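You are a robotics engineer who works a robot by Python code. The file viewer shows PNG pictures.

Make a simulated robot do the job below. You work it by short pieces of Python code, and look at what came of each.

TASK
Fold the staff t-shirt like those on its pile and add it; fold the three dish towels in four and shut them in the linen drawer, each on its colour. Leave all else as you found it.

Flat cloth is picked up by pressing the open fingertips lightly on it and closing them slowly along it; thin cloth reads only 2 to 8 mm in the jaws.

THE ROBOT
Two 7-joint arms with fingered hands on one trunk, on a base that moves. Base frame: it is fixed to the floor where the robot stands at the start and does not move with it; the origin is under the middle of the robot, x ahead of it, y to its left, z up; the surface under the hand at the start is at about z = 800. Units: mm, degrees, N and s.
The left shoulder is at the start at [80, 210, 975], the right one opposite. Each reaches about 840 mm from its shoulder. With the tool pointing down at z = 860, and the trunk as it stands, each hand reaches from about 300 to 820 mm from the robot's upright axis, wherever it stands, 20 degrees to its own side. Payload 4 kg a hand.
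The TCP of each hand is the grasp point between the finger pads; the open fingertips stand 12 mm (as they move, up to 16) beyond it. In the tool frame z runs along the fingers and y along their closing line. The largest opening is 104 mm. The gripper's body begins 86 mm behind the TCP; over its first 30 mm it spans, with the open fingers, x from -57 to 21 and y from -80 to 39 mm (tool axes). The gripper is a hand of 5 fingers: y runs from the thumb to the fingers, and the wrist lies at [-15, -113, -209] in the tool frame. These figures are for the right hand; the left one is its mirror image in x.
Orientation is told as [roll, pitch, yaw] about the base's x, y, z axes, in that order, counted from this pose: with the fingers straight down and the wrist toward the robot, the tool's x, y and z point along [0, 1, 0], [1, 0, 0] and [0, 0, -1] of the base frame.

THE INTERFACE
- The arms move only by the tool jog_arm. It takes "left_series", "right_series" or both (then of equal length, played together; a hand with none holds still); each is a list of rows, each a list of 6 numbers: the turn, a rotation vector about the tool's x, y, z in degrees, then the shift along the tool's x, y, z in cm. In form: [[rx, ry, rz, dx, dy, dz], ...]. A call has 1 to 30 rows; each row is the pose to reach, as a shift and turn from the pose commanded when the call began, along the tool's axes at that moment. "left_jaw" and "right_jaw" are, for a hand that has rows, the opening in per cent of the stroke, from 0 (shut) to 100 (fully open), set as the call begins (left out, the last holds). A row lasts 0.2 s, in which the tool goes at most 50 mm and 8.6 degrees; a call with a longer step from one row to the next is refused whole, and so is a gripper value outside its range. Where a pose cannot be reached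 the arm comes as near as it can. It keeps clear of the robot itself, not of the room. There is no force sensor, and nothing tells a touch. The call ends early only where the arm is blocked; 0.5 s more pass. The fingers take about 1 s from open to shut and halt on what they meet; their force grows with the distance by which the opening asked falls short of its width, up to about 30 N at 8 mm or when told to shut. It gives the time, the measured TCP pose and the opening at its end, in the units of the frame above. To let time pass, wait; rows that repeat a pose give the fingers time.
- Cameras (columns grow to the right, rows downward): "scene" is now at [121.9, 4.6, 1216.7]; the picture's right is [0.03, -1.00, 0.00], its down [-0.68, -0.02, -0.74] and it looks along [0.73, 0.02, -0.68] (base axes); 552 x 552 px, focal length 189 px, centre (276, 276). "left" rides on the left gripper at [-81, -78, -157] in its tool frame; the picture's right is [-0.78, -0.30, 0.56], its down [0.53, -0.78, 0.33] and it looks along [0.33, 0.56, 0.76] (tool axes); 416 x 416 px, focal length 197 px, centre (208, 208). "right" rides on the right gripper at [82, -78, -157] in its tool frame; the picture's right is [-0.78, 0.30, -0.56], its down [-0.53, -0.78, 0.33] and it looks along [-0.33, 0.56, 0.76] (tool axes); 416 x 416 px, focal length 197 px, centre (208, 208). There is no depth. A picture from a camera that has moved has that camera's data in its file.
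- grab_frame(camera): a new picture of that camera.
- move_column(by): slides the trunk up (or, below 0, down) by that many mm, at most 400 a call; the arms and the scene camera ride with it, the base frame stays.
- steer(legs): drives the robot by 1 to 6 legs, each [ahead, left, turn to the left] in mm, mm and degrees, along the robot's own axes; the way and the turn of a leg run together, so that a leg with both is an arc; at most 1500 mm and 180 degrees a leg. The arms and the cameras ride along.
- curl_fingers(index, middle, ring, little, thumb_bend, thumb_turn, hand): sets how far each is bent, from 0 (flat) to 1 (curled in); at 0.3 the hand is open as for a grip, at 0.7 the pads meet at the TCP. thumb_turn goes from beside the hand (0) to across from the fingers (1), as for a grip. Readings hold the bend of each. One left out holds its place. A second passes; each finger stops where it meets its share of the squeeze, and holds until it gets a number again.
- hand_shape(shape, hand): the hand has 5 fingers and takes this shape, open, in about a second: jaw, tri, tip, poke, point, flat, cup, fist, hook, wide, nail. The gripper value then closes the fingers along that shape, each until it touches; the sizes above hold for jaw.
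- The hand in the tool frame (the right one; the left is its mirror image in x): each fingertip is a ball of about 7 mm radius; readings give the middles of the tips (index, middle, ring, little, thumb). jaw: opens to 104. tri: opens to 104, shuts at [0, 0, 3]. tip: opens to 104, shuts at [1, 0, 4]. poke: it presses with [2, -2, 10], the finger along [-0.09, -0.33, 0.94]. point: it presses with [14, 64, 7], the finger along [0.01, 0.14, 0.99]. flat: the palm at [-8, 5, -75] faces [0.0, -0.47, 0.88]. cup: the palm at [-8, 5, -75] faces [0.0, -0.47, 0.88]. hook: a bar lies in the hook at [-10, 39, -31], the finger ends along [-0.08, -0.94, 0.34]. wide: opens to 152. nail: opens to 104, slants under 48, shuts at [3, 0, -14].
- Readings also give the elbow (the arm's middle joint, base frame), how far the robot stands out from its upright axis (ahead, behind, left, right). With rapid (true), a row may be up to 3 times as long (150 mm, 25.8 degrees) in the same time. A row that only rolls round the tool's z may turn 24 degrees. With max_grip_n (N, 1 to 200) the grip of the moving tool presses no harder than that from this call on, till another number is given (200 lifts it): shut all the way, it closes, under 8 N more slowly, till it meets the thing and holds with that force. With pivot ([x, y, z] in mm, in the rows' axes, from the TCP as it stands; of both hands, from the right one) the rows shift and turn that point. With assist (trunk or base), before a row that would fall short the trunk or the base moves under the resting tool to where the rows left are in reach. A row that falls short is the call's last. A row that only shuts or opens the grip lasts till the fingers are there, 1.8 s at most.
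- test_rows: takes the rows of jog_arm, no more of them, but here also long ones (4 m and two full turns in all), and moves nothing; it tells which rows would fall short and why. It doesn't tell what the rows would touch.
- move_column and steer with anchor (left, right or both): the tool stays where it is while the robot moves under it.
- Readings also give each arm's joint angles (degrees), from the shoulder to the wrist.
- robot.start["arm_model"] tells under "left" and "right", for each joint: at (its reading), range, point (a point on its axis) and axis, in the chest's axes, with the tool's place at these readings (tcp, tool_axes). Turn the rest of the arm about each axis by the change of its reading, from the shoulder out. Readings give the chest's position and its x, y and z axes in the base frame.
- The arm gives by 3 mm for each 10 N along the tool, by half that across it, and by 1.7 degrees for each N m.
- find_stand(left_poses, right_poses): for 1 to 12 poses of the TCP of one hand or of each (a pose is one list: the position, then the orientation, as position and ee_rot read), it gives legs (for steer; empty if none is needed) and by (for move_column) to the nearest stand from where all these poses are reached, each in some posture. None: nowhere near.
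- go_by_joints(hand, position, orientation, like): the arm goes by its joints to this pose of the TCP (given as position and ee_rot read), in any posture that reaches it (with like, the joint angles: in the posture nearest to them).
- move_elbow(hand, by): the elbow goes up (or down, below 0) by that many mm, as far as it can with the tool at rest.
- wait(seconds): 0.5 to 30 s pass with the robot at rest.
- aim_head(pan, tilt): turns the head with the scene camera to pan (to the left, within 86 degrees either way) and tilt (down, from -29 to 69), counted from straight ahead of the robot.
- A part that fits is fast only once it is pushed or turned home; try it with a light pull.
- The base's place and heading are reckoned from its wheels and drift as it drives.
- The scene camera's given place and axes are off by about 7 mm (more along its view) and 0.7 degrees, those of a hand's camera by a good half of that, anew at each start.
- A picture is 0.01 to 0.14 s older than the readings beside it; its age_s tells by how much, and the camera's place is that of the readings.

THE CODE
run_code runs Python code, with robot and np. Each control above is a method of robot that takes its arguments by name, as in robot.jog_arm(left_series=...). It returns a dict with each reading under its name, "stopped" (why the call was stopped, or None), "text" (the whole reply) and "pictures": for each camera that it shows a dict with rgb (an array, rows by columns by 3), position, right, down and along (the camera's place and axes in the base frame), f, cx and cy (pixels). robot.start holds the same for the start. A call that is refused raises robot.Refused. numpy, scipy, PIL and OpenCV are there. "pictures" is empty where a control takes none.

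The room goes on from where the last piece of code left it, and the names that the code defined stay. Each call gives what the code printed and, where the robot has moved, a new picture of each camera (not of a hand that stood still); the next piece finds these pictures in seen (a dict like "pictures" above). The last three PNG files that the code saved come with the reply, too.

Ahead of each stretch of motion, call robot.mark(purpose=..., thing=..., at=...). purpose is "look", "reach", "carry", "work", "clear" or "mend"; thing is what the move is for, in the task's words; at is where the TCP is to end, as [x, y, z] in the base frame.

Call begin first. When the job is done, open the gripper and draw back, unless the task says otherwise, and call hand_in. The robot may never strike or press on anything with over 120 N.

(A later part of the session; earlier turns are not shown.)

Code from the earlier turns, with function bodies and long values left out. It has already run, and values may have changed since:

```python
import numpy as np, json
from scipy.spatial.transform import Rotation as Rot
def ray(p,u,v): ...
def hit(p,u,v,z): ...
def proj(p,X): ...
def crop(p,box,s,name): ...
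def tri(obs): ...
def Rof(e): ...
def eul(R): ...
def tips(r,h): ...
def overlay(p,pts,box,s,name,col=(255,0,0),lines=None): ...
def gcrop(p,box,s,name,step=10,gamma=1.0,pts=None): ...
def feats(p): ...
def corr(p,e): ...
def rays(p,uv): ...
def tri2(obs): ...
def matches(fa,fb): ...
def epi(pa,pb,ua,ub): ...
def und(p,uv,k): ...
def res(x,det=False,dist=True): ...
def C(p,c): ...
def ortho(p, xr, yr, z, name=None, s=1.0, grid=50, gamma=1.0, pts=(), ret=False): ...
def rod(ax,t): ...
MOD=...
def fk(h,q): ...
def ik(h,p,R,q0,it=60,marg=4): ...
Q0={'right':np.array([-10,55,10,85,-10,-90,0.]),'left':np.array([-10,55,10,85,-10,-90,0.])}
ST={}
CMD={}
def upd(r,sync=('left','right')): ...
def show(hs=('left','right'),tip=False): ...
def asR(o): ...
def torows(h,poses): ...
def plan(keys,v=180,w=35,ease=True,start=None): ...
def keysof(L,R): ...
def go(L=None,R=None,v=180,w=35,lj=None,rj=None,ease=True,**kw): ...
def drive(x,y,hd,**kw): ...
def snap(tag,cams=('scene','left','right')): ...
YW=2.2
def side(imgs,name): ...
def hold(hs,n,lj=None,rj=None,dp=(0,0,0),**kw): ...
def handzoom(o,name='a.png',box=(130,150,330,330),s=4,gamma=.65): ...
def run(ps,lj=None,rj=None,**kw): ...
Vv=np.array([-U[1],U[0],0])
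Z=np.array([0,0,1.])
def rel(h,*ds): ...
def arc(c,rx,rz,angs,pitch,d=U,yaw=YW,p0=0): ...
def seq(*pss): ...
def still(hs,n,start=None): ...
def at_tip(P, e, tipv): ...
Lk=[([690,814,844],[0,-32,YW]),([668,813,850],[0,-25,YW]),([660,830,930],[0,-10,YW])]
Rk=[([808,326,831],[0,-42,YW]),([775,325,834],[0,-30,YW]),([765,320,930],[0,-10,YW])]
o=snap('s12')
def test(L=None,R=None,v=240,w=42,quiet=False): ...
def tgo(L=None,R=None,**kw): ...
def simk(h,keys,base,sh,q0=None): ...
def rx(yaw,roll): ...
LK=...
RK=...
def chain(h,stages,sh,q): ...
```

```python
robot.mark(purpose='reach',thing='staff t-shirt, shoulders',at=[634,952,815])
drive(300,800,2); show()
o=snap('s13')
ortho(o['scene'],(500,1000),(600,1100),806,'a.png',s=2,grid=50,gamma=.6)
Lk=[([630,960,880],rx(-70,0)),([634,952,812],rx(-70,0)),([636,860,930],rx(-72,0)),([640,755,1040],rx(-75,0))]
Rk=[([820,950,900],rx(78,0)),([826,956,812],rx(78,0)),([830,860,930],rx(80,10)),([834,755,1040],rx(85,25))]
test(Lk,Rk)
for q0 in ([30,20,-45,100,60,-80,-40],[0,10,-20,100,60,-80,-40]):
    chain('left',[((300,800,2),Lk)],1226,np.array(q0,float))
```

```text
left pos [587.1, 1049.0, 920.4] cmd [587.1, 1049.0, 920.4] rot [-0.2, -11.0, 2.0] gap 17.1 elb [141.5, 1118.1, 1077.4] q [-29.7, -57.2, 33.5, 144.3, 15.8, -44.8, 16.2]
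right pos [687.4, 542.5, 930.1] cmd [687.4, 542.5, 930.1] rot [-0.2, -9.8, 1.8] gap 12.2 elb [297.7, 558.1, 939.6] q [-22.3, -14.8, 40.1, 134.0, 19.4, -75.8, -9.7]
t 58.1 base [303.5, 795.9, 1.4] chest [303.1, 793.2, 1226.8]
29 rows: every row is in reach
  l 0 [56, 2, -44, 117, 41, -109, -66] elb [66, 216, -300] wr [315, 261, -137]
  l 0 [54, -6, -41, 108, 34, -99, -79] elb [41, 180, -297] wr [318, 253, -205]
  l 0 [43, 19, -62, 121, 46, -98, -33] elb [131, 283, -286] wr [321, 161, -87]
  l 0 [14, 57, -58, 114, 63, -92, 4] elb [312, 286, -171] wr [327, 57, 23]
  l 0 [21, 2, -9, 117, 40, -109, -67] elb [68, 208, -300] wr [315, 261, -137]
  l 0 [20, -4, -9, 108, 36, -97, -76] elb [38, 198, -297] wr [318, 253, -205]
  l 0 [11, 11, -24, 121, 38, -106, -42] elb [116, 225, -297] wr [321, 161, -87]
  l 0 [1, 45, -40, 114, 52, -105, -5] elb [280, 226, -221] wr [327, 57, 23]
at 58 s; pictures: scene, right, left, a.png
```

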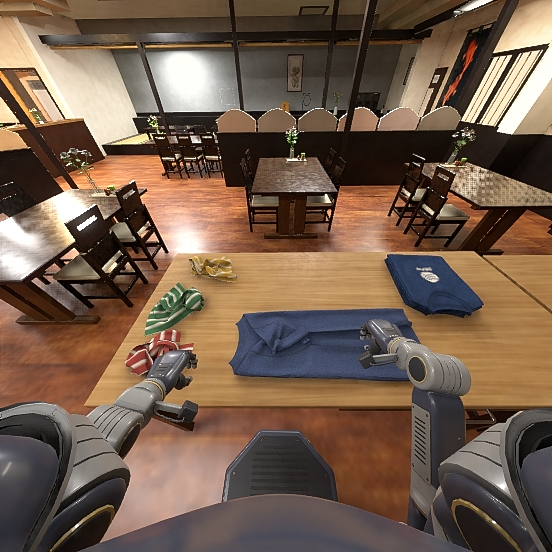

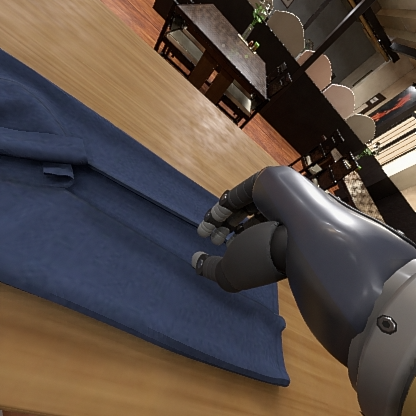

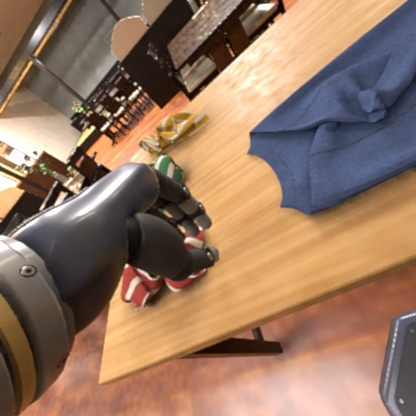

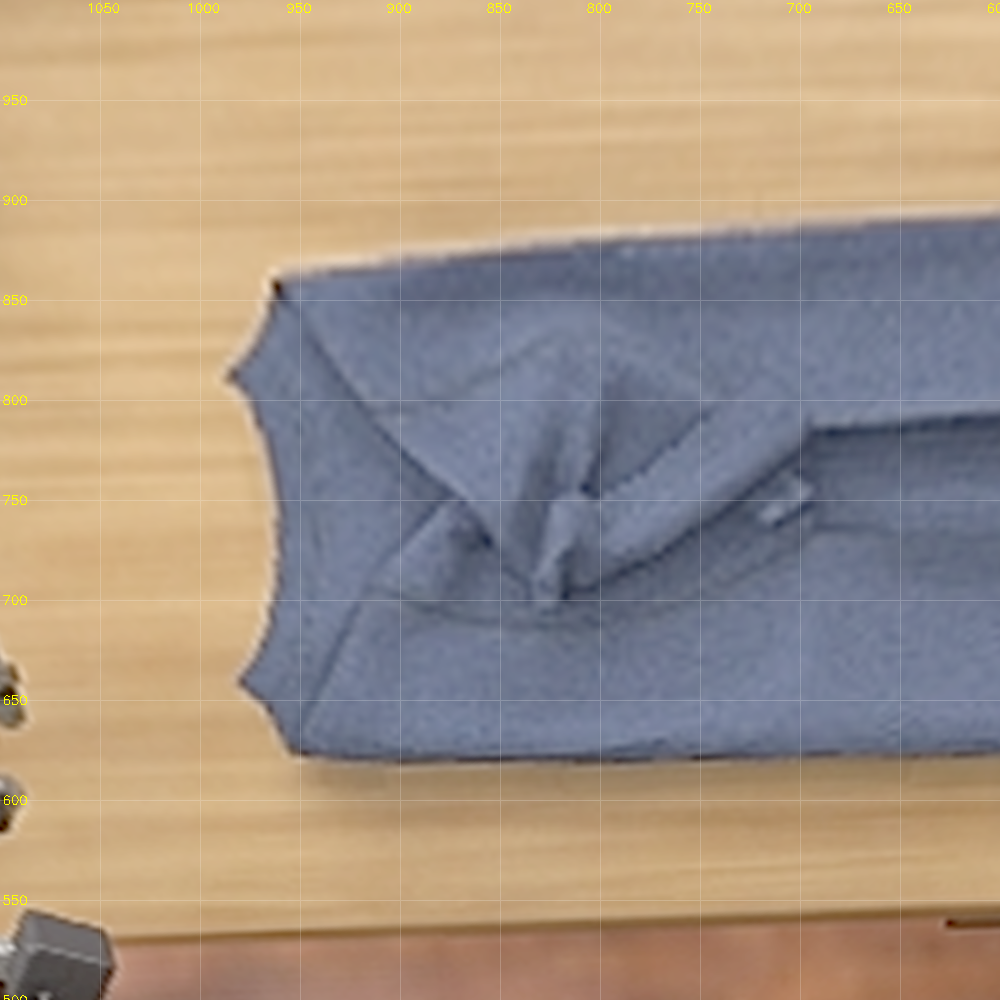

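```python
def pinch(hs,dp={},n=5):
    kw={('lj' if h=='left' else 'rj'):0 for h in hs}
    run({h:[(CMD[h][0]+np.array(dp.get(h,(0,0,0)))*(i+1)/n,CMD[h][1]) for i in range(n)] for h in hs},max_grip_n=7.5,**kw)
Lk=[([635,955,880],rx(-70,0)),([641,944,840],rx(-80,0)),([641,944,812],rx(-80,0))]
Rk=[([825,935,890],rx(72,0)),([837,950,840],rx(82,0)),([837,950,812],rx(82,0))]
tgo(Lk,Rk,v=[220,120,50],w=40,lj=28,rj=28); show(tip=True)
robot.mark(purpose='work',thing='staff t-shirt, fold in half',at=[641,938,812])
pinch(('left','right'),{'left':-6*Vv,'right':-6*Vv})
go(rel('left',6*Z,45*Z-20*Vv),rel('right',6*Z,45*Z-20*Vv),v=[30,80],lj=0,rj=0,max_grip_n=30); show()
o=snap('s14'); handzoom(o,'b.png')
```

```text
left pos [641.8, 942.9, 815.0] cmd [641.0, 944.0, 812.0] rot [0.1, -0.6, -79.7] gap 28.8 elb [378.8, 1210.8, 1011.5] q [-96.8, -43.1, 72.1, 105.3, 71.4, -66.8, -57.7]
   tips [[-5.9, 21.3, 3.9], [11.9, 20.4, 4.6], [28.4, 21.4, 0.2], [43.2, 24.1, -12.4], [0.0, -22.4, 3.6]] low z [804.3, 803.6, 808.1, 820.7, 804.2]
right pos [838.2, 949.4, 814.4] cmd [837.0, 950.0, 812.0] rot [-0.2, 0.2, 81.7] gap 27.8 elb [564.4, 706.6, 1011.9] q [-32.4, 49.4, 12.5, 39.2, 22.6, -68.4, -62.7]
   tips [[5.2, 22.3, 4.0], [-11.1, 21.3, 2.9], [-27.9, 23.2, -0.1], [-42.8, 24.5, -11.6], [0.3, -22.5, 3.1]] low z [803.3, 804.5, 807.5, 819.1, 804.4]
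t 63.0 base [303.5, 795.9, 1.4] chest [304.3, 792.1, 1226.7]
left pos [640.5, 916.9, 855.6] cmd [642.0, 918.0, 857.0] rot [-0.1, 0.0, -80.1] gap 0.3 elb [402.2, 1212.4, 1012.2] q [-103.5, -43.8, 77.9, 111.7, 69.5, -71.3, -47.2]
right pos [837.3, 922.8, 857.4] cmd [838.0, 924.0, 857.0] rot [-0.1, 0.2, 81.7] gap 0.1 elb [559.1, 697.7, 1007.9] q [-30.8, 47.3, 12.3, 51.3, 22.6, -78.6, -60.3]
t 66.5 base [303.5, 795.9, 1.4] chest [303.6, 793.0, 1225.8]
at 67 s; pictures: scene, right, left, b.png
```

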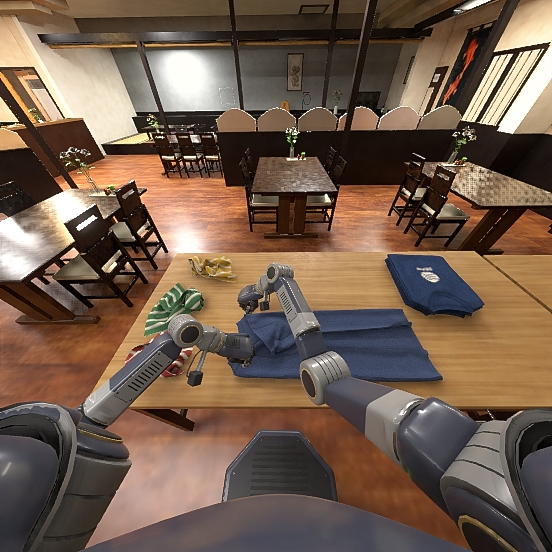

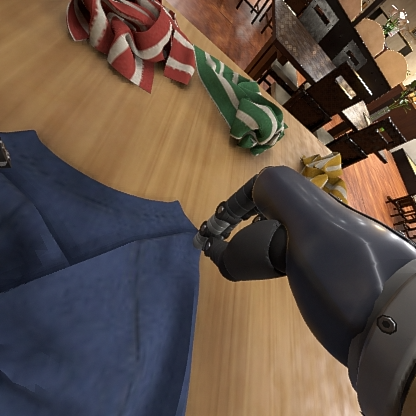

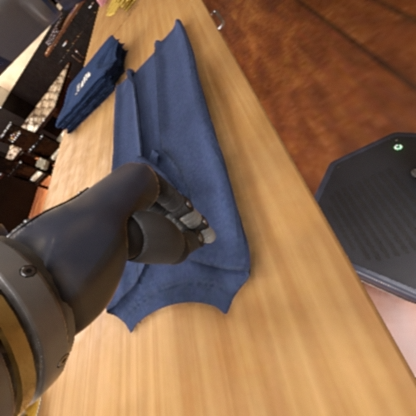

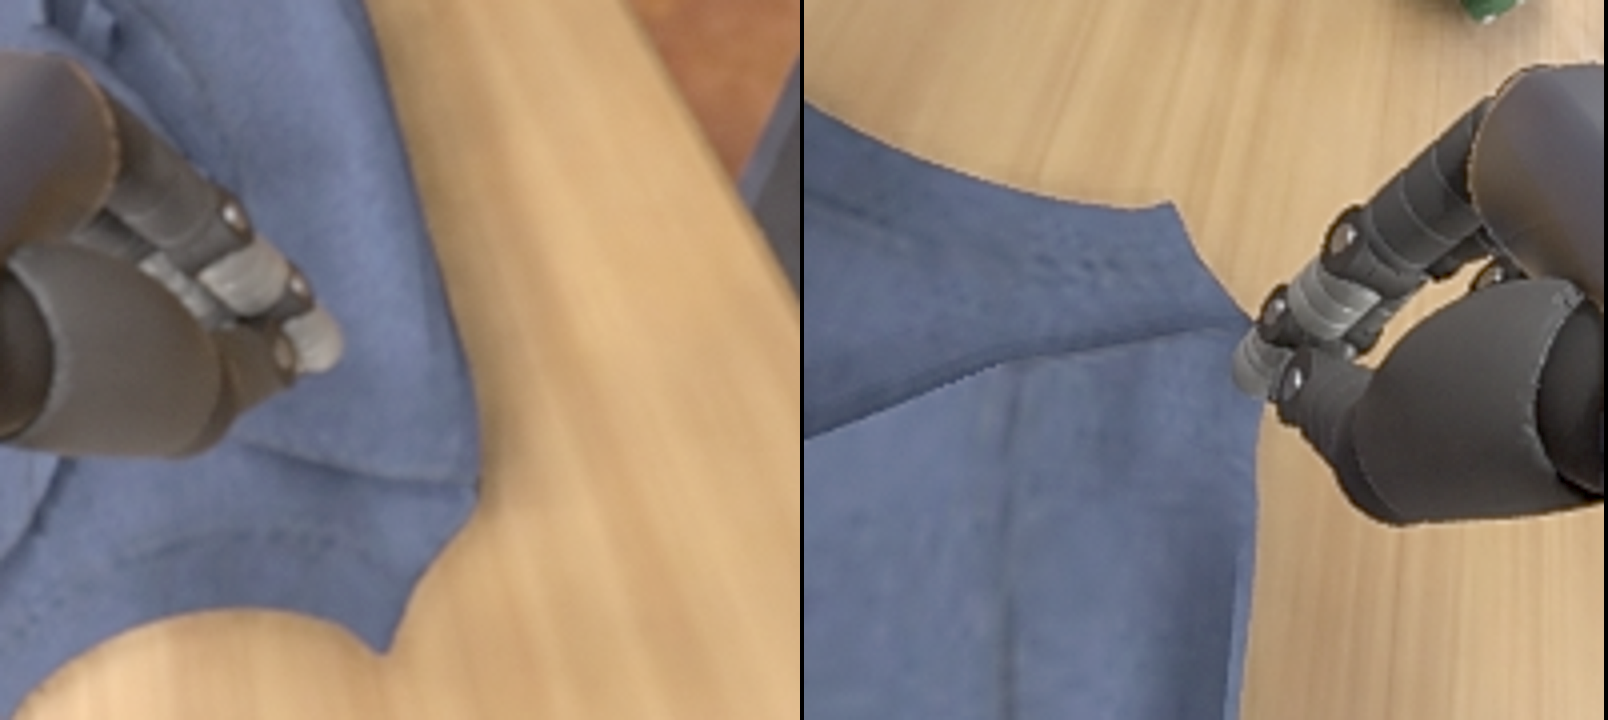

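```python
side([ortho(o['left'],(590,770),(860,1020),806,s=4,grid=20,gamma=.6),ortho(o['right'],(730,910),(860,1020),806,s=4,grid=20,gamma=.6)],'a.png')
```

```text
at 67 s; pictures: a.png
```

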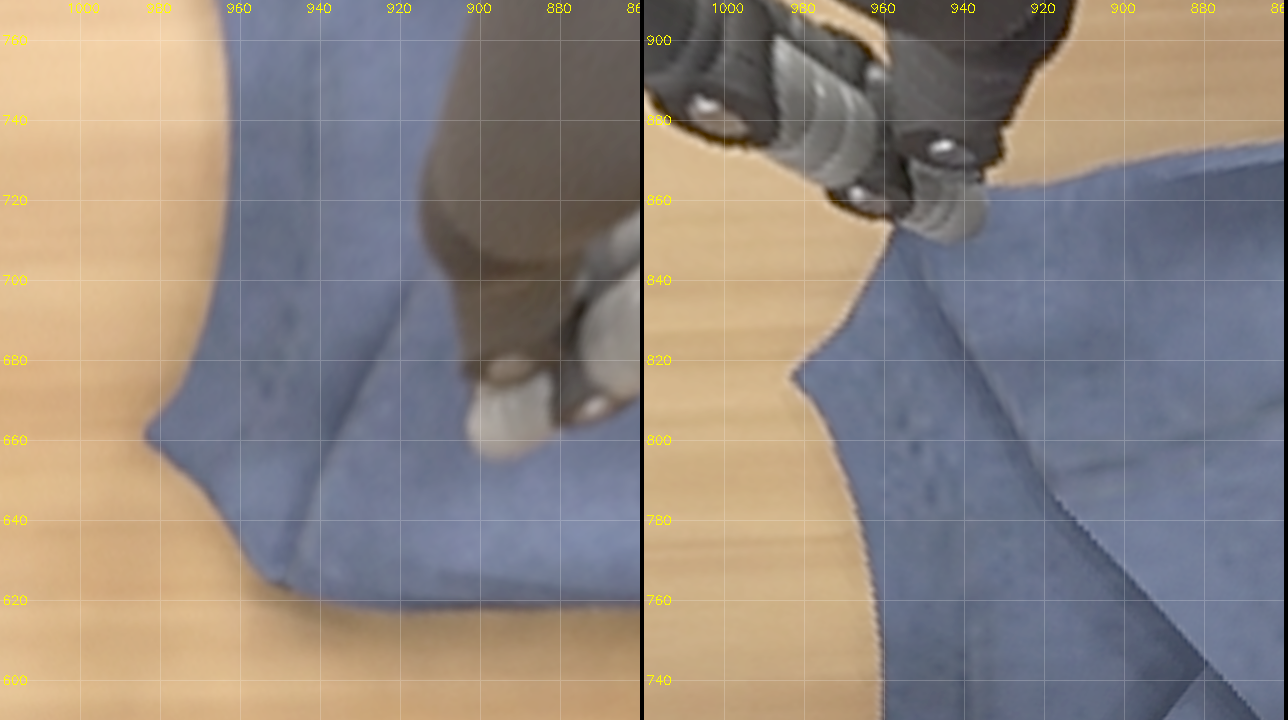

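```python
robot.mark(purpose='mend',thing='staff t-shirt, pinch the shoulders again',at=[654,936,812])
Lk=[([654,936,838],rx(-80,0)),([654,936,811],rx(-80,0))]
Rk=[([824,935,838],rx(74,0)),([824,935,811],rx(74,0))]
tgo(Lk,Rk,v=[45,45],lj=37,rj=37); show(tip=True)
pinch(('left','right'),{},n=6); show(tip=True)
o=snap('s15a'); handzoom(o,'a.png')
robot.mark(purpose='work',thing='staff t-shirt, fold in half',at=[655,918,857])
go(rel('left',6*Z,45*Z-15*Vv),rel('right',6*Z,45*Z-15*Vv),v=[30,80],lj=0,rj=0,max_grip_n=30); show()
o=snap('s15'); handzoom(o,'b.png')
```

```text
left pos [653.6, 933.6, 813.4] cmd [654.0, 936.0, 811.0] rot [0.1, -0.4, -80.2] gap 38.9 elb [394.0, 1206.5, 1006.6] q [-101.4, -41.9, 75.5, 103.0, 70.8, -67.5, -56.9]
   tips [[-5.4, 24.9, 4.1], [10.9, 25.6, 3.4], [27.9, 26.1, 1.1], [43.0, 28.8, -12.3], [-0.4, -27.6, 3.0]] low z [802.5, 803.2, 805.5, 819.0, 803.2]
right pos [825.3, 934.9, 814.7] cmd [824.0, 935.0, 811.0] rot [-0.2, 0.0, 73.8] gap 38.8 elb [534.2, 700.0, 991.1] q [-35.0, 41.9, 14.7, 51.8, 19.1, -68.9, -53.8]
   tips [[6.1, 26.0, 5.3], [-11.0, 26.1, 4.1], [-27.5, 26.8, 0.7], [-42.8, 29.4, -12.0], [1.0, -26.6, 2.7]] low z [802.4, 803.6, 807.1, 819.8, 805.0]
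t 68.9 base [303.4, 795.9, 1.4] chest [302.9, 793.1, 1226.6]
left pos [654.7, 932.1, 814.7] cmd [654.0, 936.0, 811.0] rot [0.2, -0.5, -80.2] gap 7.8 elb [390.7, 1207.8, 1005.3] q [-101.4, -41.8, 75.5, 103.1, 70.8, -67.4, -56.9]
   tips [[-6.1, 16.0, 4.3], [11.6, 12.9, 4.5], [27.2, 1.7, 0.6], [43.4, 3.7, -12.1], [-0.1, -8.1, 3.1]] low z [803.5, 803.4, 807.2, 820.0, 804.5]
right pos [825.7, 934.8, 814.9] cmd [824.0, 935.0, 811.0] rot [-0.2, 0.0, 73.8] gap 5.3 elb [534.2, 700.0, 991.1] q [-35.0, 42.0, 14.7, 51.8, 19.1, -68.9, -53.7]
   tips [[5.2, 2.0, 4.0], [-10.6, 2.9, 4.4], [-28.2, -0.8, 0.4], [-43.2, 2.2, -12.1], [-0.2, -22.5, 2.6]] low z [803.9, 803.5, 807.6, 820.2, 805.3]
t 70.6 base [303.5, 795.9, 1.4] chest [303.9, 791.4, 1226.1]
left pos [652.1, 919.4, 856.3] cmd [654.6, 921.0, 856.0] rot [-0.1, -0.1, -80.2] gap 0.0 elb [413.1, 1213.0, 1013.4] q [-106.1, -44.6, 80.4, 109.4, 70.9, -71.3, -47.8]
right pos [825.3, 919.4, 858.9] cmd [824.6, 920.0, 856.0] rot [-0.1, 0.0, 73.8] gap 0.1 elb [535.9, 697.3, 990.3] q [-34.0, 42.0, 14.3, 60.5, 18.8, -77.4, -51.4]
t 72.3 base [303.4, 795.9, 1.4] chest [304.0, 793.3, 1225.3]
at 73 s; pictures: scene, right, left, a.png, b.png
```

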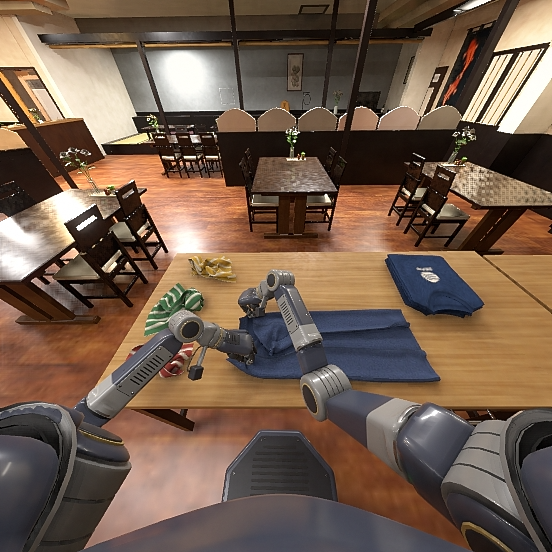

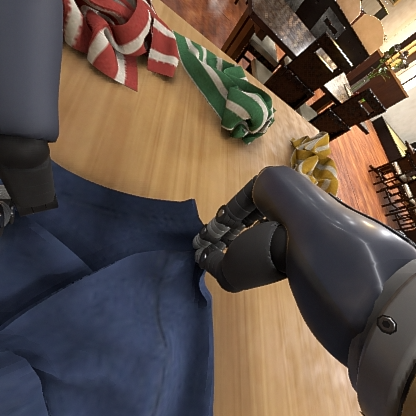

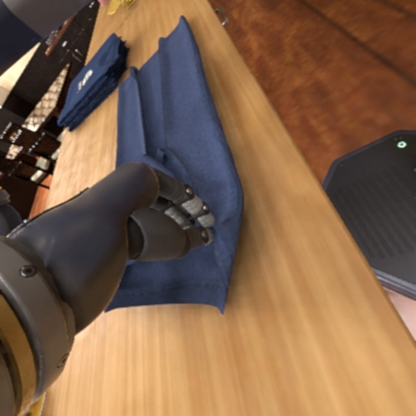

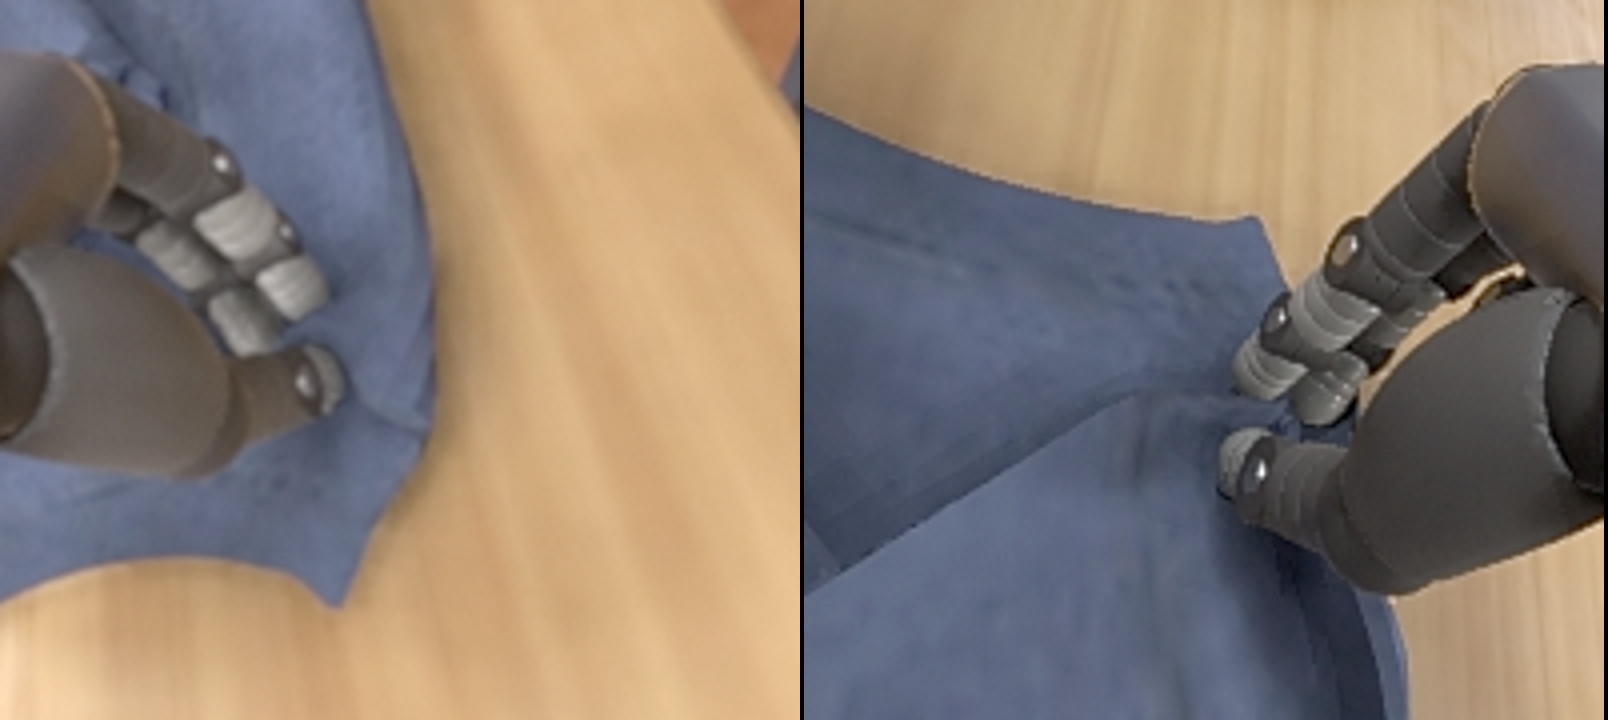

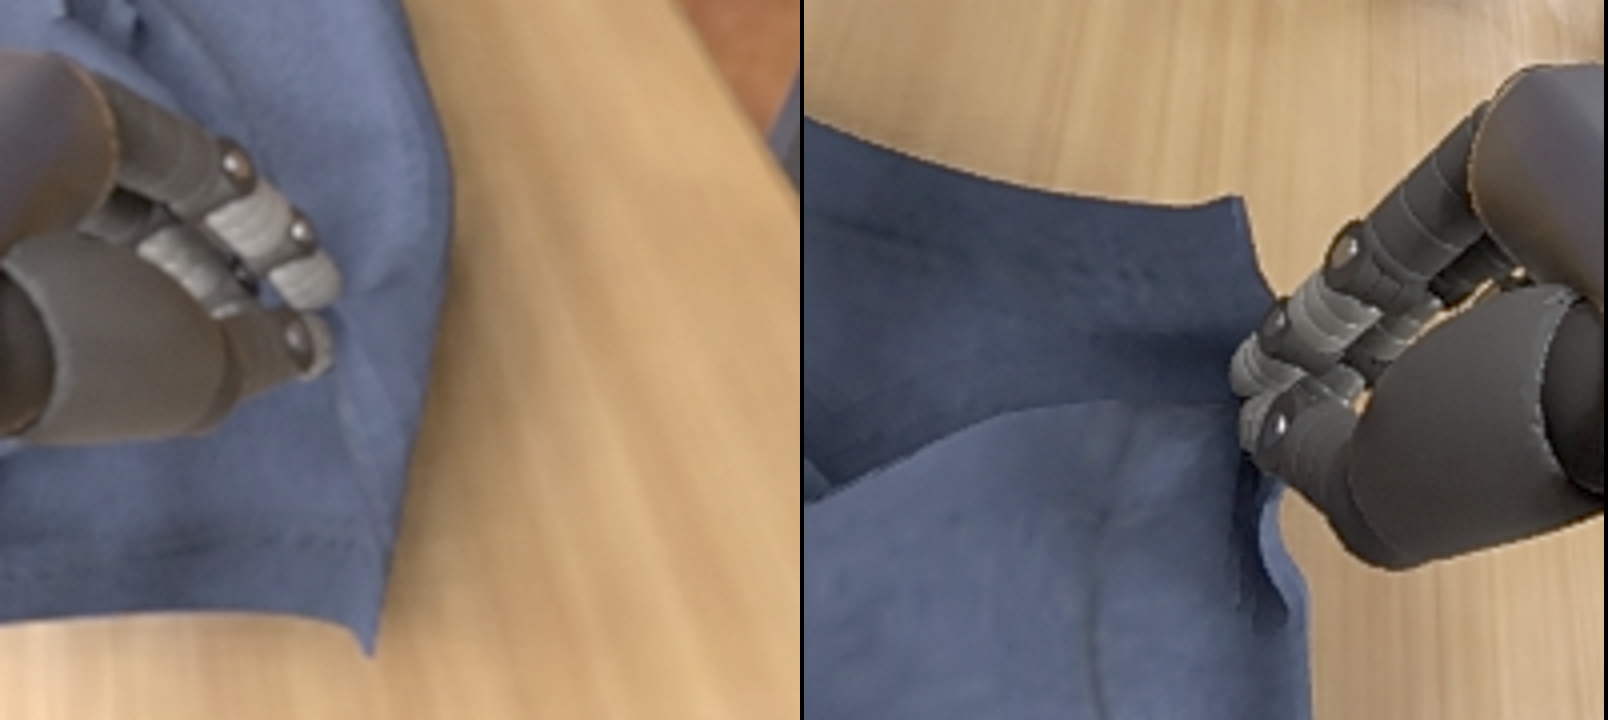

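```python
gcrop(o['scene'],(205,280,325,390),9,'a.png',gamma=.55)
Lk=[([655,850,935],rx(-80,0)),([658,740,1035],rx(-80,0))]
Rk=[([826,850,935],rx(78,10)),([830,740,1035],rx(82,25))]
test(Lk,Rk)
```

```text
7 rows: left hand would fall short: row 1, 2, 3, 4, 5, 6, 7 (row 1: joint 1 at its end (1 is at the shoulder); short by 12.0 mm and 0.0 degrees; the last pose is in reach with the trunk moved by -100.0 mm; with assist the robot looks for a place from which the rows are in reach)
at 76 s; pictures: scene, a.png
```

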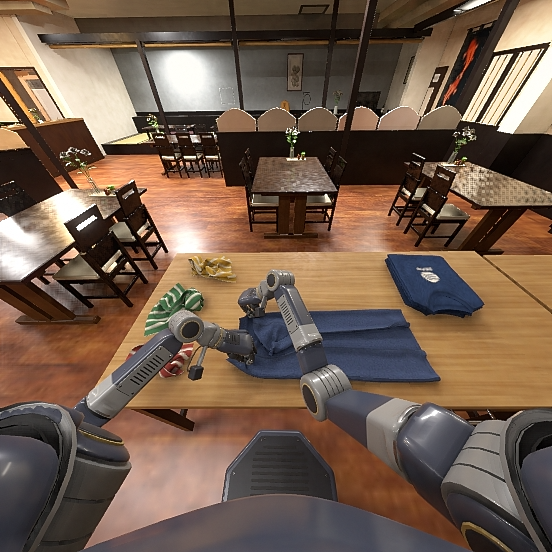

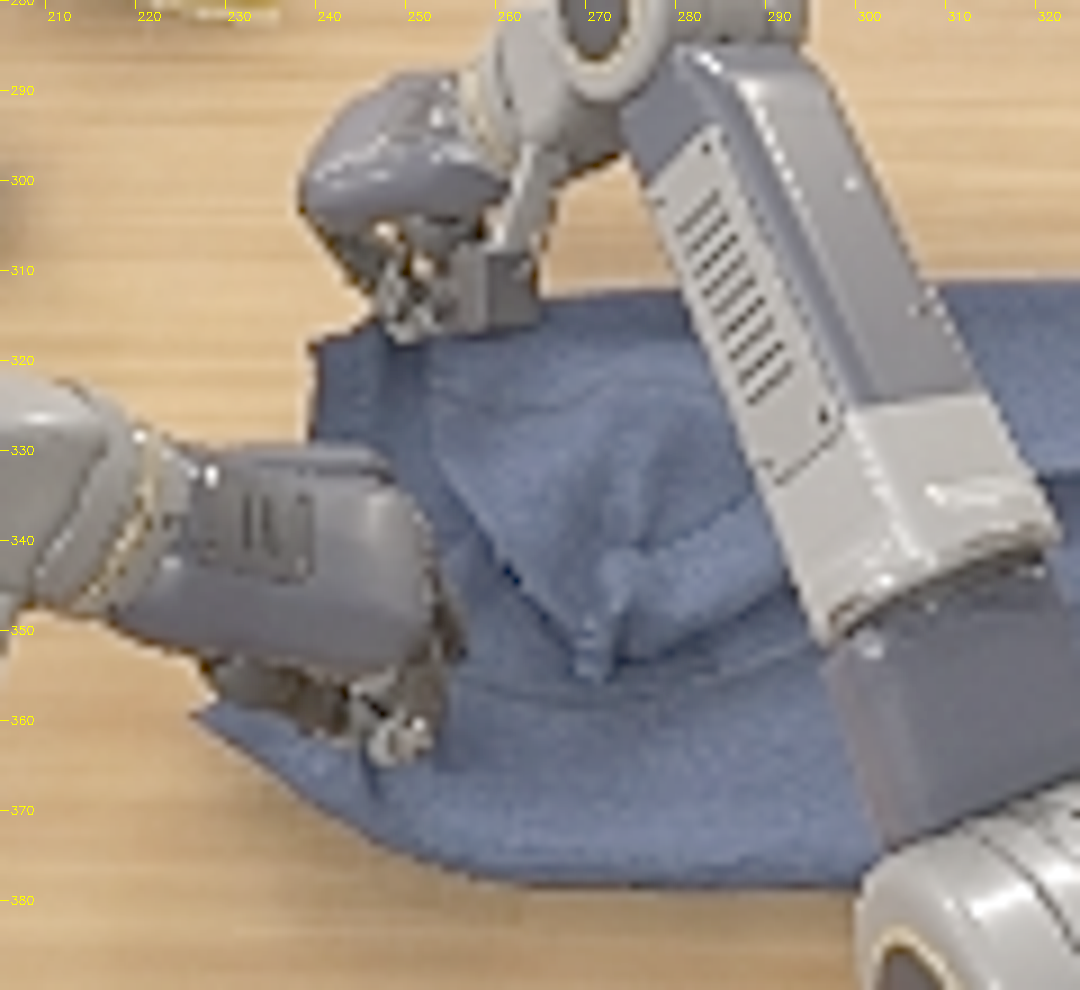

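```python
upd(robot.move_elbow(hand='left',by=-85),sync=()); show(('left',))
test(Lk,Rk)
```

```text
left pos [652.1, 920.0, 856.1] cmd [654.6, 921.0, 856.0] rot [-0.2, -0.2, -80.2] gap 0.0 elb [382.2, 1110.2, 945.7] q [-104.6, -20.9, 96.1, 109.3, 55.5, -92.3, -58.7]
t 77.5 base [303.5, 795.9, 1.4] chest [305.1, 792.4, 1226.0]
7 rows: left hand would fall short: row 1, 2, 3, 4, 5, 6, 7 (row 1: joint 1 at its end (1 is at the shoulder); short by 12.0 mm and 0.0 degrees; the last pose is in reach with the trunk moved by -100.0 mm; with assist the robot looks for a place from which the rows are in reach)
at 78 s; pictures: scene
```

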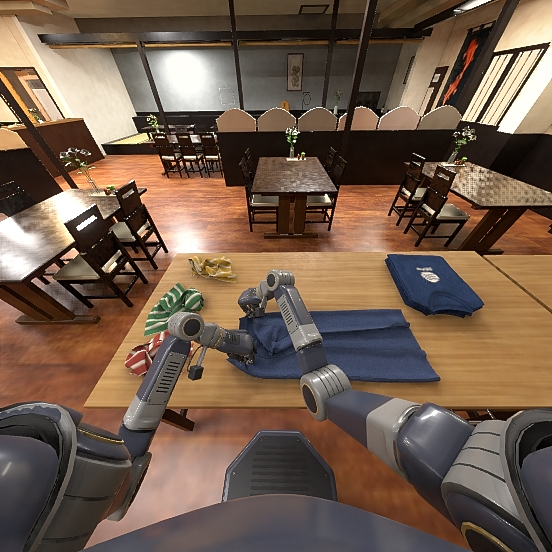

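```python
def chestT():
    Rc=np.array(ST['chest axes']).T; return np.array(ST['chest position']),Rc
def tochest(p,R):
    c,Rc=chestT(); return Rc.T@(np.array(p,float)-c),Rc.T@asR(R)
def jpath(h,q1,q0=None,n=11):
    q0=np.array(ST[h+'_joint angles']) if q0 is None else q0; c,Rc=chestT()
    for f in np.linspace(0,1,n):
        p,R,P,A=fk(h,q0+(np.array(q1)-q0)*f); print(round(f,1),(c+Rc@p).round(),eul(Rc@R).round(),'elb',(c+Rc@P[3]).round())
tp=([655,905,872],rx(-80,0))
for q0 in ([-20,5,10,109,42,-105,-62],[10,3,-15,109,42,-100,-62]):
    q,err,P=ik('left',*tochest(*tp),q0,it=14); print(q.round(),err); jpath('left',q,n=6)
```

```text
[ -13.    7.   16.  110.   37. -109.  -69.] 1.114743813877616e-13
0.0 [651. 919. 857.] [ -0.  -0. -80.] elb [ 382. 1110.  945.]
0.2 [614. 915. 833.] [ -6.   0. -79.] elb [ 350. 1084.  938.]
0.4 [596. 899. 827.] [ -8.  -1. -79.] elb [ 337. 1051.  932.]
0.6 [602. 885. 836.] [ -8.  -2. -80.] elb [ 343. 1019.  928.]
0.8 [624. 884. 852.] [ -5.  -3. -80.] elb [364. 999. 926.]
1.0 [655. 905. 872.] [ -0.  -0. -80.] elb [394. 995. 926.]
[  13.    7.  -12.  110.   40. -107.  -67.] 1.2317381614644728e-13
0.0 [651. 919. 857.] [ -0.  -0. -80.] elb [ 382. 1110.  945.]
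0.2 [604. 910. 828.] [ -7.  -0. -79.] elb [ 343. 1083.  938.]
0.4 [585. 885. 826.] [-11.  -3. -79.] elb [ 329. 1047.  933.]
0.6 [596. 867. 839.] [-10.  -5. -79.] elb [ 339. 1016.  928.]
0.8 [625. 871. 858.] [ -5.  -5. -80.] elb [ 365. 1002.  926.]
1.0 [655. 905. 872.] [ -0.  -0. -80.] elb [ 393. 1012.  926.]
at 78 s; pictures: none, as the robot has not moved
```

```python
r=upd(robot.move_elbow(hand='left',by=-40),sync=()); show(('left',)); print(r['text'][:200])
test(Lk,Rk)
```

```text
left pos [652.3, 920.3, 856.2] cmd [654.6, 921.0, 856.0] rot [-0.1, -0.1, -80.2] gap 0.0 elb [378.9, 1112.0, 943.2] q [-104.7, -21.1, 96.1, 109.3, 55.5, -92.2, -58.6]
t 81.4 base [303.4, 795.9, 1.4] chest [305.1, 792.9, 1226.0]
time_s: 81.4
left_position: [652.3, 920.3, 856.2]
left_ee_rot: [-0.1, -0.1, -80.2]
left_finger_gap: 0.0
left_shape: jaw
left_bend: [0.64, 0.69, 0.7, 0.7, 0.7, 1.0]
left_fingertips: [[-9.4, 13.7, 3.9],
7 rows: left hand would fall short: row 1, 2, 3, 4, 5, 6, 7 (row 1: joint 1 at its end (1 is at the shoulder); short by 12.0 mm and 0.0 degrees; the last pose is in reach with the trunk moved by -100.0 mm; with assist the robot looks for a place from which the rows are in reach)
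at 82 s; pictures: scene
```

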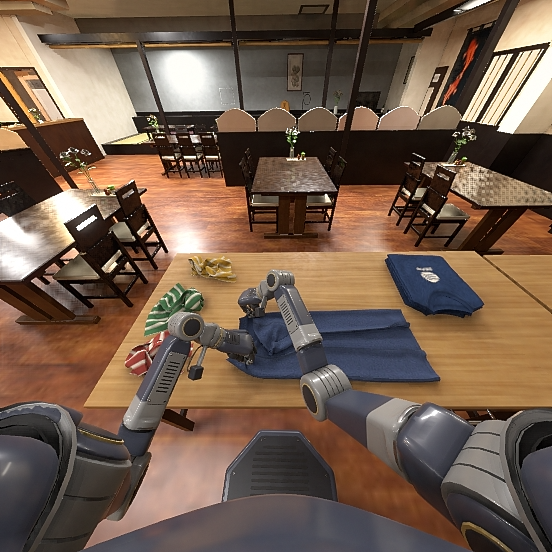

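```python
def ikn(h,p,R,q0,it=40):
    m=MOD[h];q=np.array(q0,float)
    for k in range(it):
        x,Rx,P,A=fk(h,q); e=np.r_[p-x,200*Rot.from_matrix(R@Rx.T).as_rotvec()]
        J=np.vstack([np.cross(A,x-P).T,200*A.T]); Ji=J.T@np.linalg.inv(J@J.T+20*np.eye(6))
        dq=np.degrees(Ji@e)+0.5*(np.eye(7)-Ji@J)@(np.array(q0)-q)*(k<it-8); q=q+dq*min(1,15/abs(dq).max())
    return q,np.linalg.norm(e)
tp1=([655,915,868],rx(-80,0)); tp2=([655,900,880],rx(-80,0))
qa,e=ikn('left',*tochest(*tp1),[-85,0,90,110,40,-106,-66]); print(qa.round(),e); jpath('left',qa,n=5)
qb,e=ikn('left',*tochest(*tp2),[-10,8,10,110,40,-108,-64]); print(qb.round(),e); jpath('left',qb,q0=qa,n=5)
```

```text
[-112.  -19.  104.  110.   54.  -96.  -58.] 2.708229113165207e-13
0.0 [652. 920. 857.] [  0.   0. -80.] elb [ 383. 1111.  946.]
0.2 [653. 918. 860.] [  0.   0. -80.] elb [ 385. 1108.  944.]
0.5 [654. 917. 863.] [  0.   0. -80.] elb [ 387. 1104.  943.]
0.8 [655. 916. 865.] [  0.   0. -80.] elb [ 389. 1100.  942.]
1.0 [655. 915. 868.] [ -0.  -0. -80.] elb [ 391. 1096.  940.]
[  -9.    8.   10.  111.   38. -109.  -67.] 2.1731078991630431e-13
0.0 [655. 915. 868.] [ -0.  -0. -80.] elb [ 391. 1096.  940.]
0.2 [608. 909. 838.] [ -7.   1. -79.] elb [ 351. 1067.  934.]
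0.5 [595. 886. 838.] [ -9.  -2. -80.] elb [ 343. 1029.  929.]
0.8 [617. 877. 857.] [ -6.  -3. -80.] elb [ 363. 1000.  926.]
1.0 [655. 900. 880.] [ -0.  -0. -80.] elb [398. 997. 926.]
at 82 s; pictures: none, as the robot has not moved
```

```python
def dev(h,q0,q1,n=9):
    ps=[fk(h,q0+(q1-q0)*f)[0] for f in np.linspace(0,1,n)]; a,b=ps[0],ps[-1]
    return max(np.linalg.norm(p-(a+(b-a)*f)) for p,f in zip(ps,np.linspace(0,1,n)))
qn=np.array(ST['left_joint angles']); resu=[]
for tp in [([652,920,856],rx(-80,0)),([645,915,856],rx(-80,0)),([655,900,860],rx(-80,0)),([640,915,850],rx(-80,0))]:
    for q1 in (-95,-80,-60,-40,-20,0):
        for q2 in (-8,0,6):
            q,e=ikn('left',*tochest(*tp),[q1,q2,-q1+2,110,42,-104,-64],it=60)
            if e<.1: resu.append((tp[0],tuple(q.round().astype(int)),round(dev('left',qn,q))))
for x in sorted(set((tuple(a),tuple(int(i) for i in b),c) for a,b,c in resu)): print(x)
```

```text
((640, 915, 850), (-102, -8, 101, 111, 45, -100, -67), 1)
((640, 915, 850), (-101, -8, 100, 111, 45, -100, -67), 1)
((640, 915, 850), (-100, -9, 98, 111, 46, -99, -66), 1)
((640, 915, 850), (-98, -13, 94, 111, 49, -97, -63), 1)
((640, 915, 850), (-69, 7, 77, 111, 32, -109, -78), 24)
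((640, 915, 850), (-69, 7, 78, 111, 32, -109, -79), 24)
((640, 915, 850), (-57, 4, 63, 111, 35, -107, -76), 32)
((640, 915, 850), (-56, 4, 62, 111, 35, -107, -75), 33)
((640, 915, 850), (-56, 4, 63, 111, 35, -107, -75), 32)
((640, 915, 850), (-38, 2, 43, 111, 37, -106, -74), 45)
((640, 915, 850), (-18, 2, 23, 111, 38, -106, -73), 57)
((640, 915, 850), (1, 2, 3, 111, 38, -105, -73), 68)
((645, 915, 856), (-106, -12, 103, 111, 48, -99, -63), 1)
((645, 915, 856), (-106, -11, 103, 111, 48, -99, -64), 2)
((645, 915, 856), (-105, -13, 101, 111, 49, -98, -63), 1)
((645, 915, 856), (-103, -16, 96, 111, 52, -95, -61), 0)
((645, 915, 856), (-64, 10, 74, 111, 29, -112, -80), 30)
((645, 915, 856), (-64, 11, 75, 111, 29, -112, -80), 30)
((645, 915, 856), (-54, 7, 62, 111, 33, -110, -77), 37)
((645, 915, 856), (-53, 7, 61, 111, 33, -110, -76), 38)
((645, 915, 856), (-37, 4, 43, 111, 36, -108, -74), 48)
((645, 915, 856), (-37, 5, 43, 111, 36, -108, -74), 48)
((645, 915, 856), (-18, 4, 23, 111, 37, -107, -73), 60)
((645, 915, 856), (1, 3, 3, 111, 39, -106, -72), 71)
((652, 920, 856), (-109, -14, 105, 109, 50, -97, -63), 2)
((652, 920, 856), (-109, -14, 106, 109, 50, -98, -63), 2)
((652, 920, 856), (-108, -15, 103, 109, 51, -97, -62), 1)
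((652, 920, 856), (-105, -19, 98, 109, 54, -94, -60), 0)
((652, 920, 856), (-60, 13, 73, 109, 27, -113, -83), 35)
((652, 920, 856), (-59, 13, 72, 109, 27, -113, -83), 36)
((652, 920, 856), (-51, 9, 61, 109, 31, -111, -79), 41)
((652, 920, 856), (-50, 9, 60, 109, 32, -111, -79), 42)
((652, 920, 856), (-35, 6, 43, 109, 35, -109, -76), 51)
((652, 920, 856), (-35, 6, 43, 109, 35, -109, -76), 52)
((652, 920, 856), (-17, 5, 23, 109, 37, -108, -74), 62)
((652, 920, 856), (-17, 5, 23, 109, 37, -108, -74), 63)
((652, 920, 856), (2, 5, 3, 109, 39, -107, -73), 73)
((655, 900, 860), (-114, -16, 105, 109, 50, -95, -58), 2)
((655, 900, 860), (-113, -17, 104, 109, 51, -94, -58), 1)
((655, 900, 860), (-111, -20, 99, 109, 53, -92, -56), 0)
((655, 900, 860), (-65, 17, 76, 109, 22, -113, -83), 35)
((655, 900, 860), (-62, 14, 71, 109, 26, -112, -80), 37)
((655, 900, 860), (-62, 14, 71, 109, 26, -112, -80), 38)
((655, 900, 860), (-53, 10, 59, 109, 30, -110, -76), 44)
((655, 900, 860), (-52, 10, 58, 109, 31, -109, -75), 44)
((655, 900, 860), (-38, 7, 41, 109, 34, -108, -72), 54)
((655, 900, 860), (-37, 7, 41, 109, 34, -108, -72), 54)
((655, 900, 860), (-19, 6, 21, 109, 36, -106, -70), 65)
((655, 900, 860), (0, 5, 1, 109, 38, -105, -69), 75)
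at 82 s; pictures: none, as the robot has not moved
```

```python
for first in ([630,915,850],[620,910,850],[610,900,860]):
    for yw in (-80,-60):
        print(first,yw,end=' '); test([(first,rx(yw,0)),([640,850,935],rx(yw,0)),([658,740,1035],rx(-80,0))],None,v=[30,150,200])
tp1=([634,915,849],rx(-80,0)); tp2=([648,900,868],rx(-80,0))
for lk in (-90,-70,-50):
    qa,e=ikn('left',*tochest(*tp1),[lk,-2,-lk+2,111,40,-104,-71],it=60); qb,e2=ikn('left',*tochest(*tp2),[-10,6,12,110,38,-108,-68],it=60)
    print(qa.round(),round(dev('left',qn,qa)),qb.round(),round(dev('left',qa,qb)))
```

```text
[630, 915, 850] -80 12 rows: left hand would fall short: row 7, 8, 9, 10, 11, 12 (row 7: joint 1 at its end (1 is at the shoulder); short by 31.0 mm and 0.0 degrees; the last pose is in reach with the trunk moved by -100.0 mm; with assist the robot looks for a place from which the rows are in reach)
[630, 915, 850] -60 12 rows: left hand would fall short: row 9, 10, 11, 12 (row 9: the arm would meet the other arm; short by 7.0 mm and 1.0 degrees; the last pose is in reach with the trunk moved by -100.0 mm; with assist the robot looks for a place from which the rows are in reach)
[620, 910, 850] -80 14 rows: left hand would fall short: row 9, 10, 11, 12, 13, 14 (row 9: joint 1 at its end (1 is at the shoulder); short by 32.0 mm and 0.0 degrees; the last pose is in reach with the trunk moved by -100.0 mm; with assist the robot looks for a place from which the rows are in reach)
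[620, 910, 850] -60 14 rows: left hand would fall short: row 11, 12, 13, 14 (row 11: the arm would meet the other arm; short by 6.0 mm and 1.0 degrees; the last pose is in reach with the trunk moved by -100.0 mm; with assist the robot looks for a place from which the rows are in reach)
[610, 900, 860] -80 16 rows: left hand would fall short: row 11, 12, 13, 14, 15, 16 (row 11: joint 1 at its end (1 is at the shoulder); short by 30.0 mm and 0.0 degrees; the last pose is in reach with the trunk moved by -100.0 mm; with assist the robot looks for a place from which the rows are in reach)
[610, 900, 860] -60 16 rows: left hand would fall short: row 13, 14, 15, 16 (row 13: the arm would meet the other arm; short by 8.0 mm and 1.0 degrees; the last pose is in reach with the trunk moved by -100.0 mm; with assist the robot looks for a place from which the rows are in reach)
[ -94.   -5.   95.  112.   43. -102.  -69.] 3 [ -10.    5.   12.  111.   38. -107.  -68.] 23
[ -68.    2.   73.  112.   37. -106.  -74.] 22 [ -10.    5.   12.  111.   38. -107.  -68.] 6
[ -48.    1.   53.  112.   38. -106.  -74.] 35 [ -10.    5.   12.  111.   38. -107.  -68.] 5
at 85 s; pictures: scene
```

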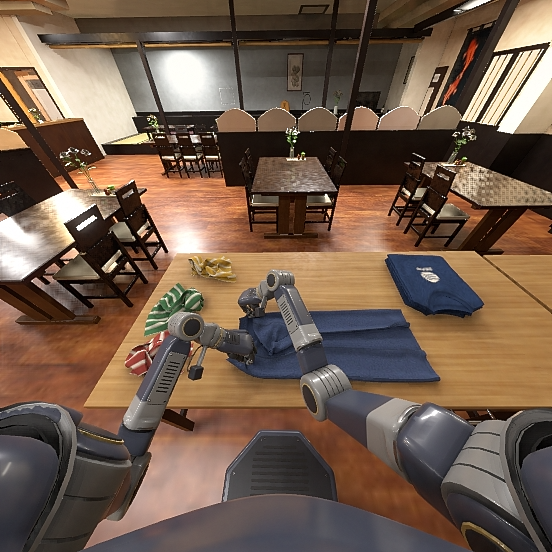

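```python
for yw,x0 in ((-60,650),(-65,650),(-55,652),(-60,642)):
    Lk=[([x0,900,875],rx(yw,0)),([x0+3,840,945],rx(yw,0)),([658,740,1035],rx(-70,0))]
    Rk=[([825,900,875],rx(75,2)),([826,840,945],rx(78,10)),([830,740,1035],rx(82,25))]
    print(yw,x0,end=' '); test(Lk,Rk,v=150,w=35)
```

```text
-60 650 11 rows: every row is in reach
-65 650 10 rows: left hand would fall short: row 4, 5, 6, 7, 8, 9, 10 (row 4: joint 1 at its end (1 is at the shoulder); short by 25.0 mm and 0.0 degrees; the last pose is in reach with the trunk moved by -100.0 mm; with assist the robot looks for a place from which the rows are in reach)
-55 652 12 rows: every row is in reach
-60 642 11 rows: every row is in reach
at 89 s; pictures: scene
```

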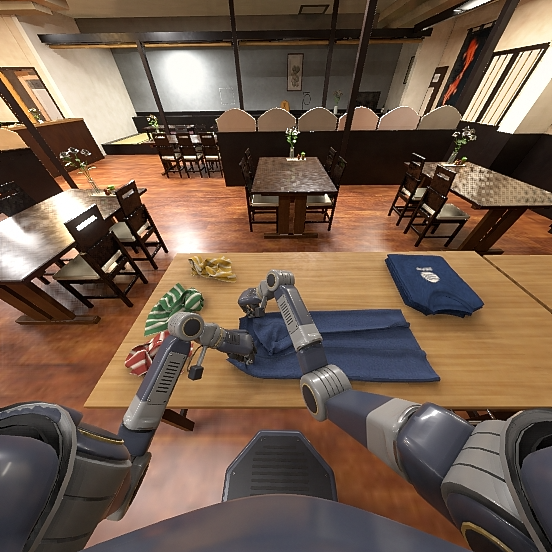

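```python
yw,x0=-57,647
Lk=[([x0,900,875],rx(yw,0)),([x0+4,840,945],rx(yw,0)),([658,740,1035],rx(-70,0))]
Rk=[([823,900,875],rx(75,2)),([826,840,945],rx(78,10)),([831,740,1035],rx(82,25))]
robot.mark(purpose='work',thing='staff t-shirt, fold in half',at=[668,330,840])
assert test(Lk,Rk,v=150,w=35)
go(Lk,Rk,v=150,w=35); show()
o=snap('s16'); gcrop(o['scene'],(220,240,460,400),5,'a.png',gamma=.55)
```

```text
11 rows: every row is in reach
left pos [657.8, 739.6, 1033.8] cmd [658.0, 740.0, 1035.0] rot [-0.1, 0.3, -70.3] gap 0.0 elb [527.8, 940.5, 977.1] q [-25.1, 37.2, -8.6, 113.2, 30.2, -115.4, -16.7]
right pos [829.6, 736.8, 1034.5] cmd [831.0, 740.0, 1035.0] rot [3.5, -24.7, 81.2] gap 0.1 elb [592.5, 622.1, 1009.7] q [-7.2, 47.1, 22.1, 77.5, 51.1, -112.8, -62.4]
t 93.2 base [303.4, 795.9, 1.4] chest [305.5, 791.4, 1226.0]
at 94 s; pictures: scene, right, left, a.png
```

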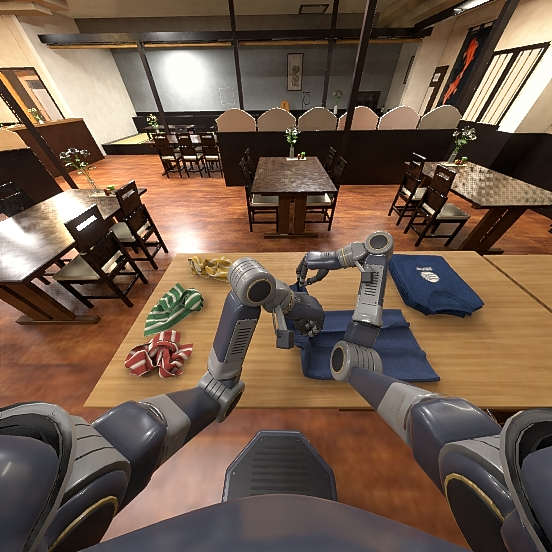

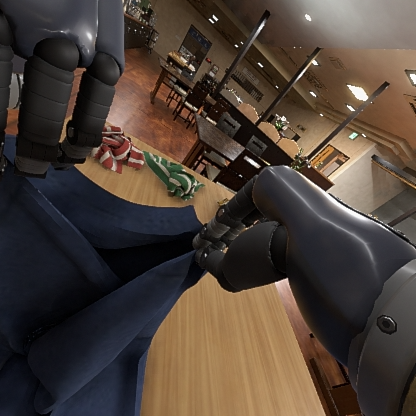

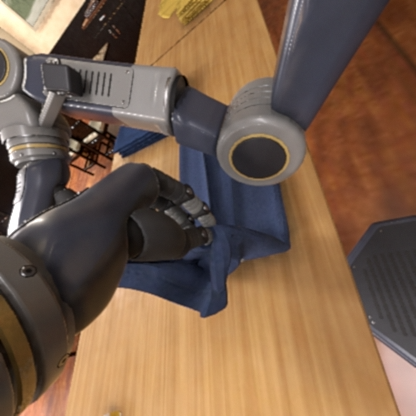

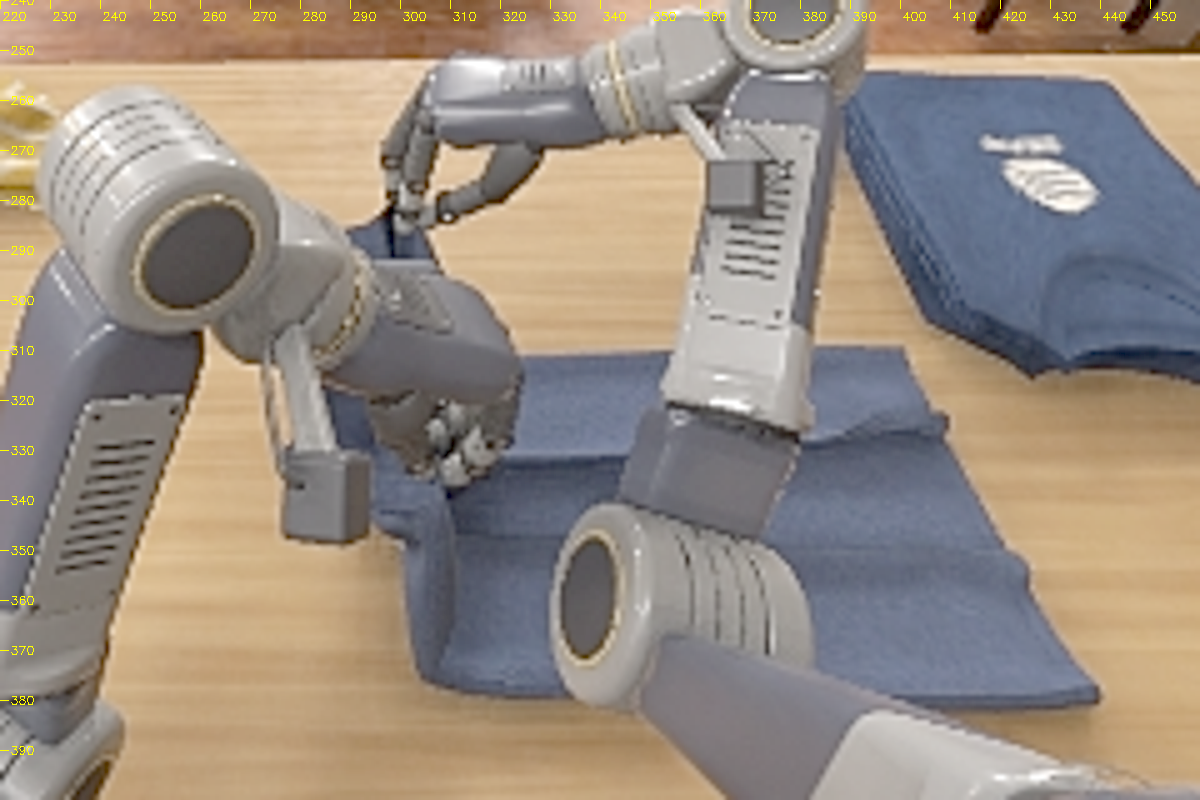

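```python
drive(ST['robot x, y, heading'][0]+12,ST['robot x, y, heading'][1]-235,2.0); show()
o=snap('s17')
ortho(o['scene'],(500,1050),(150,850),806,'a.png',s=1.8,grid=50,gamma=.6)
```

```text
left pos [671.1, 505.7, 1033.5] cmd [671.1, 505.7, 1033.5] rot [-0.1, 0.3, -69.7] gap 0.0 elb [540.1, 708.7, 973.8] q [-25.1, 37.2, -8.6, 113.2, 30.2, -115.5, -16.6]
right pos [844.2, 505.2, 1035.8] cmd [844.2, 505.2, 1035.8] rot [3.6, -24.8, 81.8] gap 0.1 elb [605.8, 390.6, 1007.8] q [-7.2, 47.0, 22.1, 77.5, 51.1, -112.8, -62.4]
t 96.7 base [316.1, 552.1, 2.1] chest [319.2, 554.0, 1226.8]
at 97 s; pictures: scene, right, left, a.png
```

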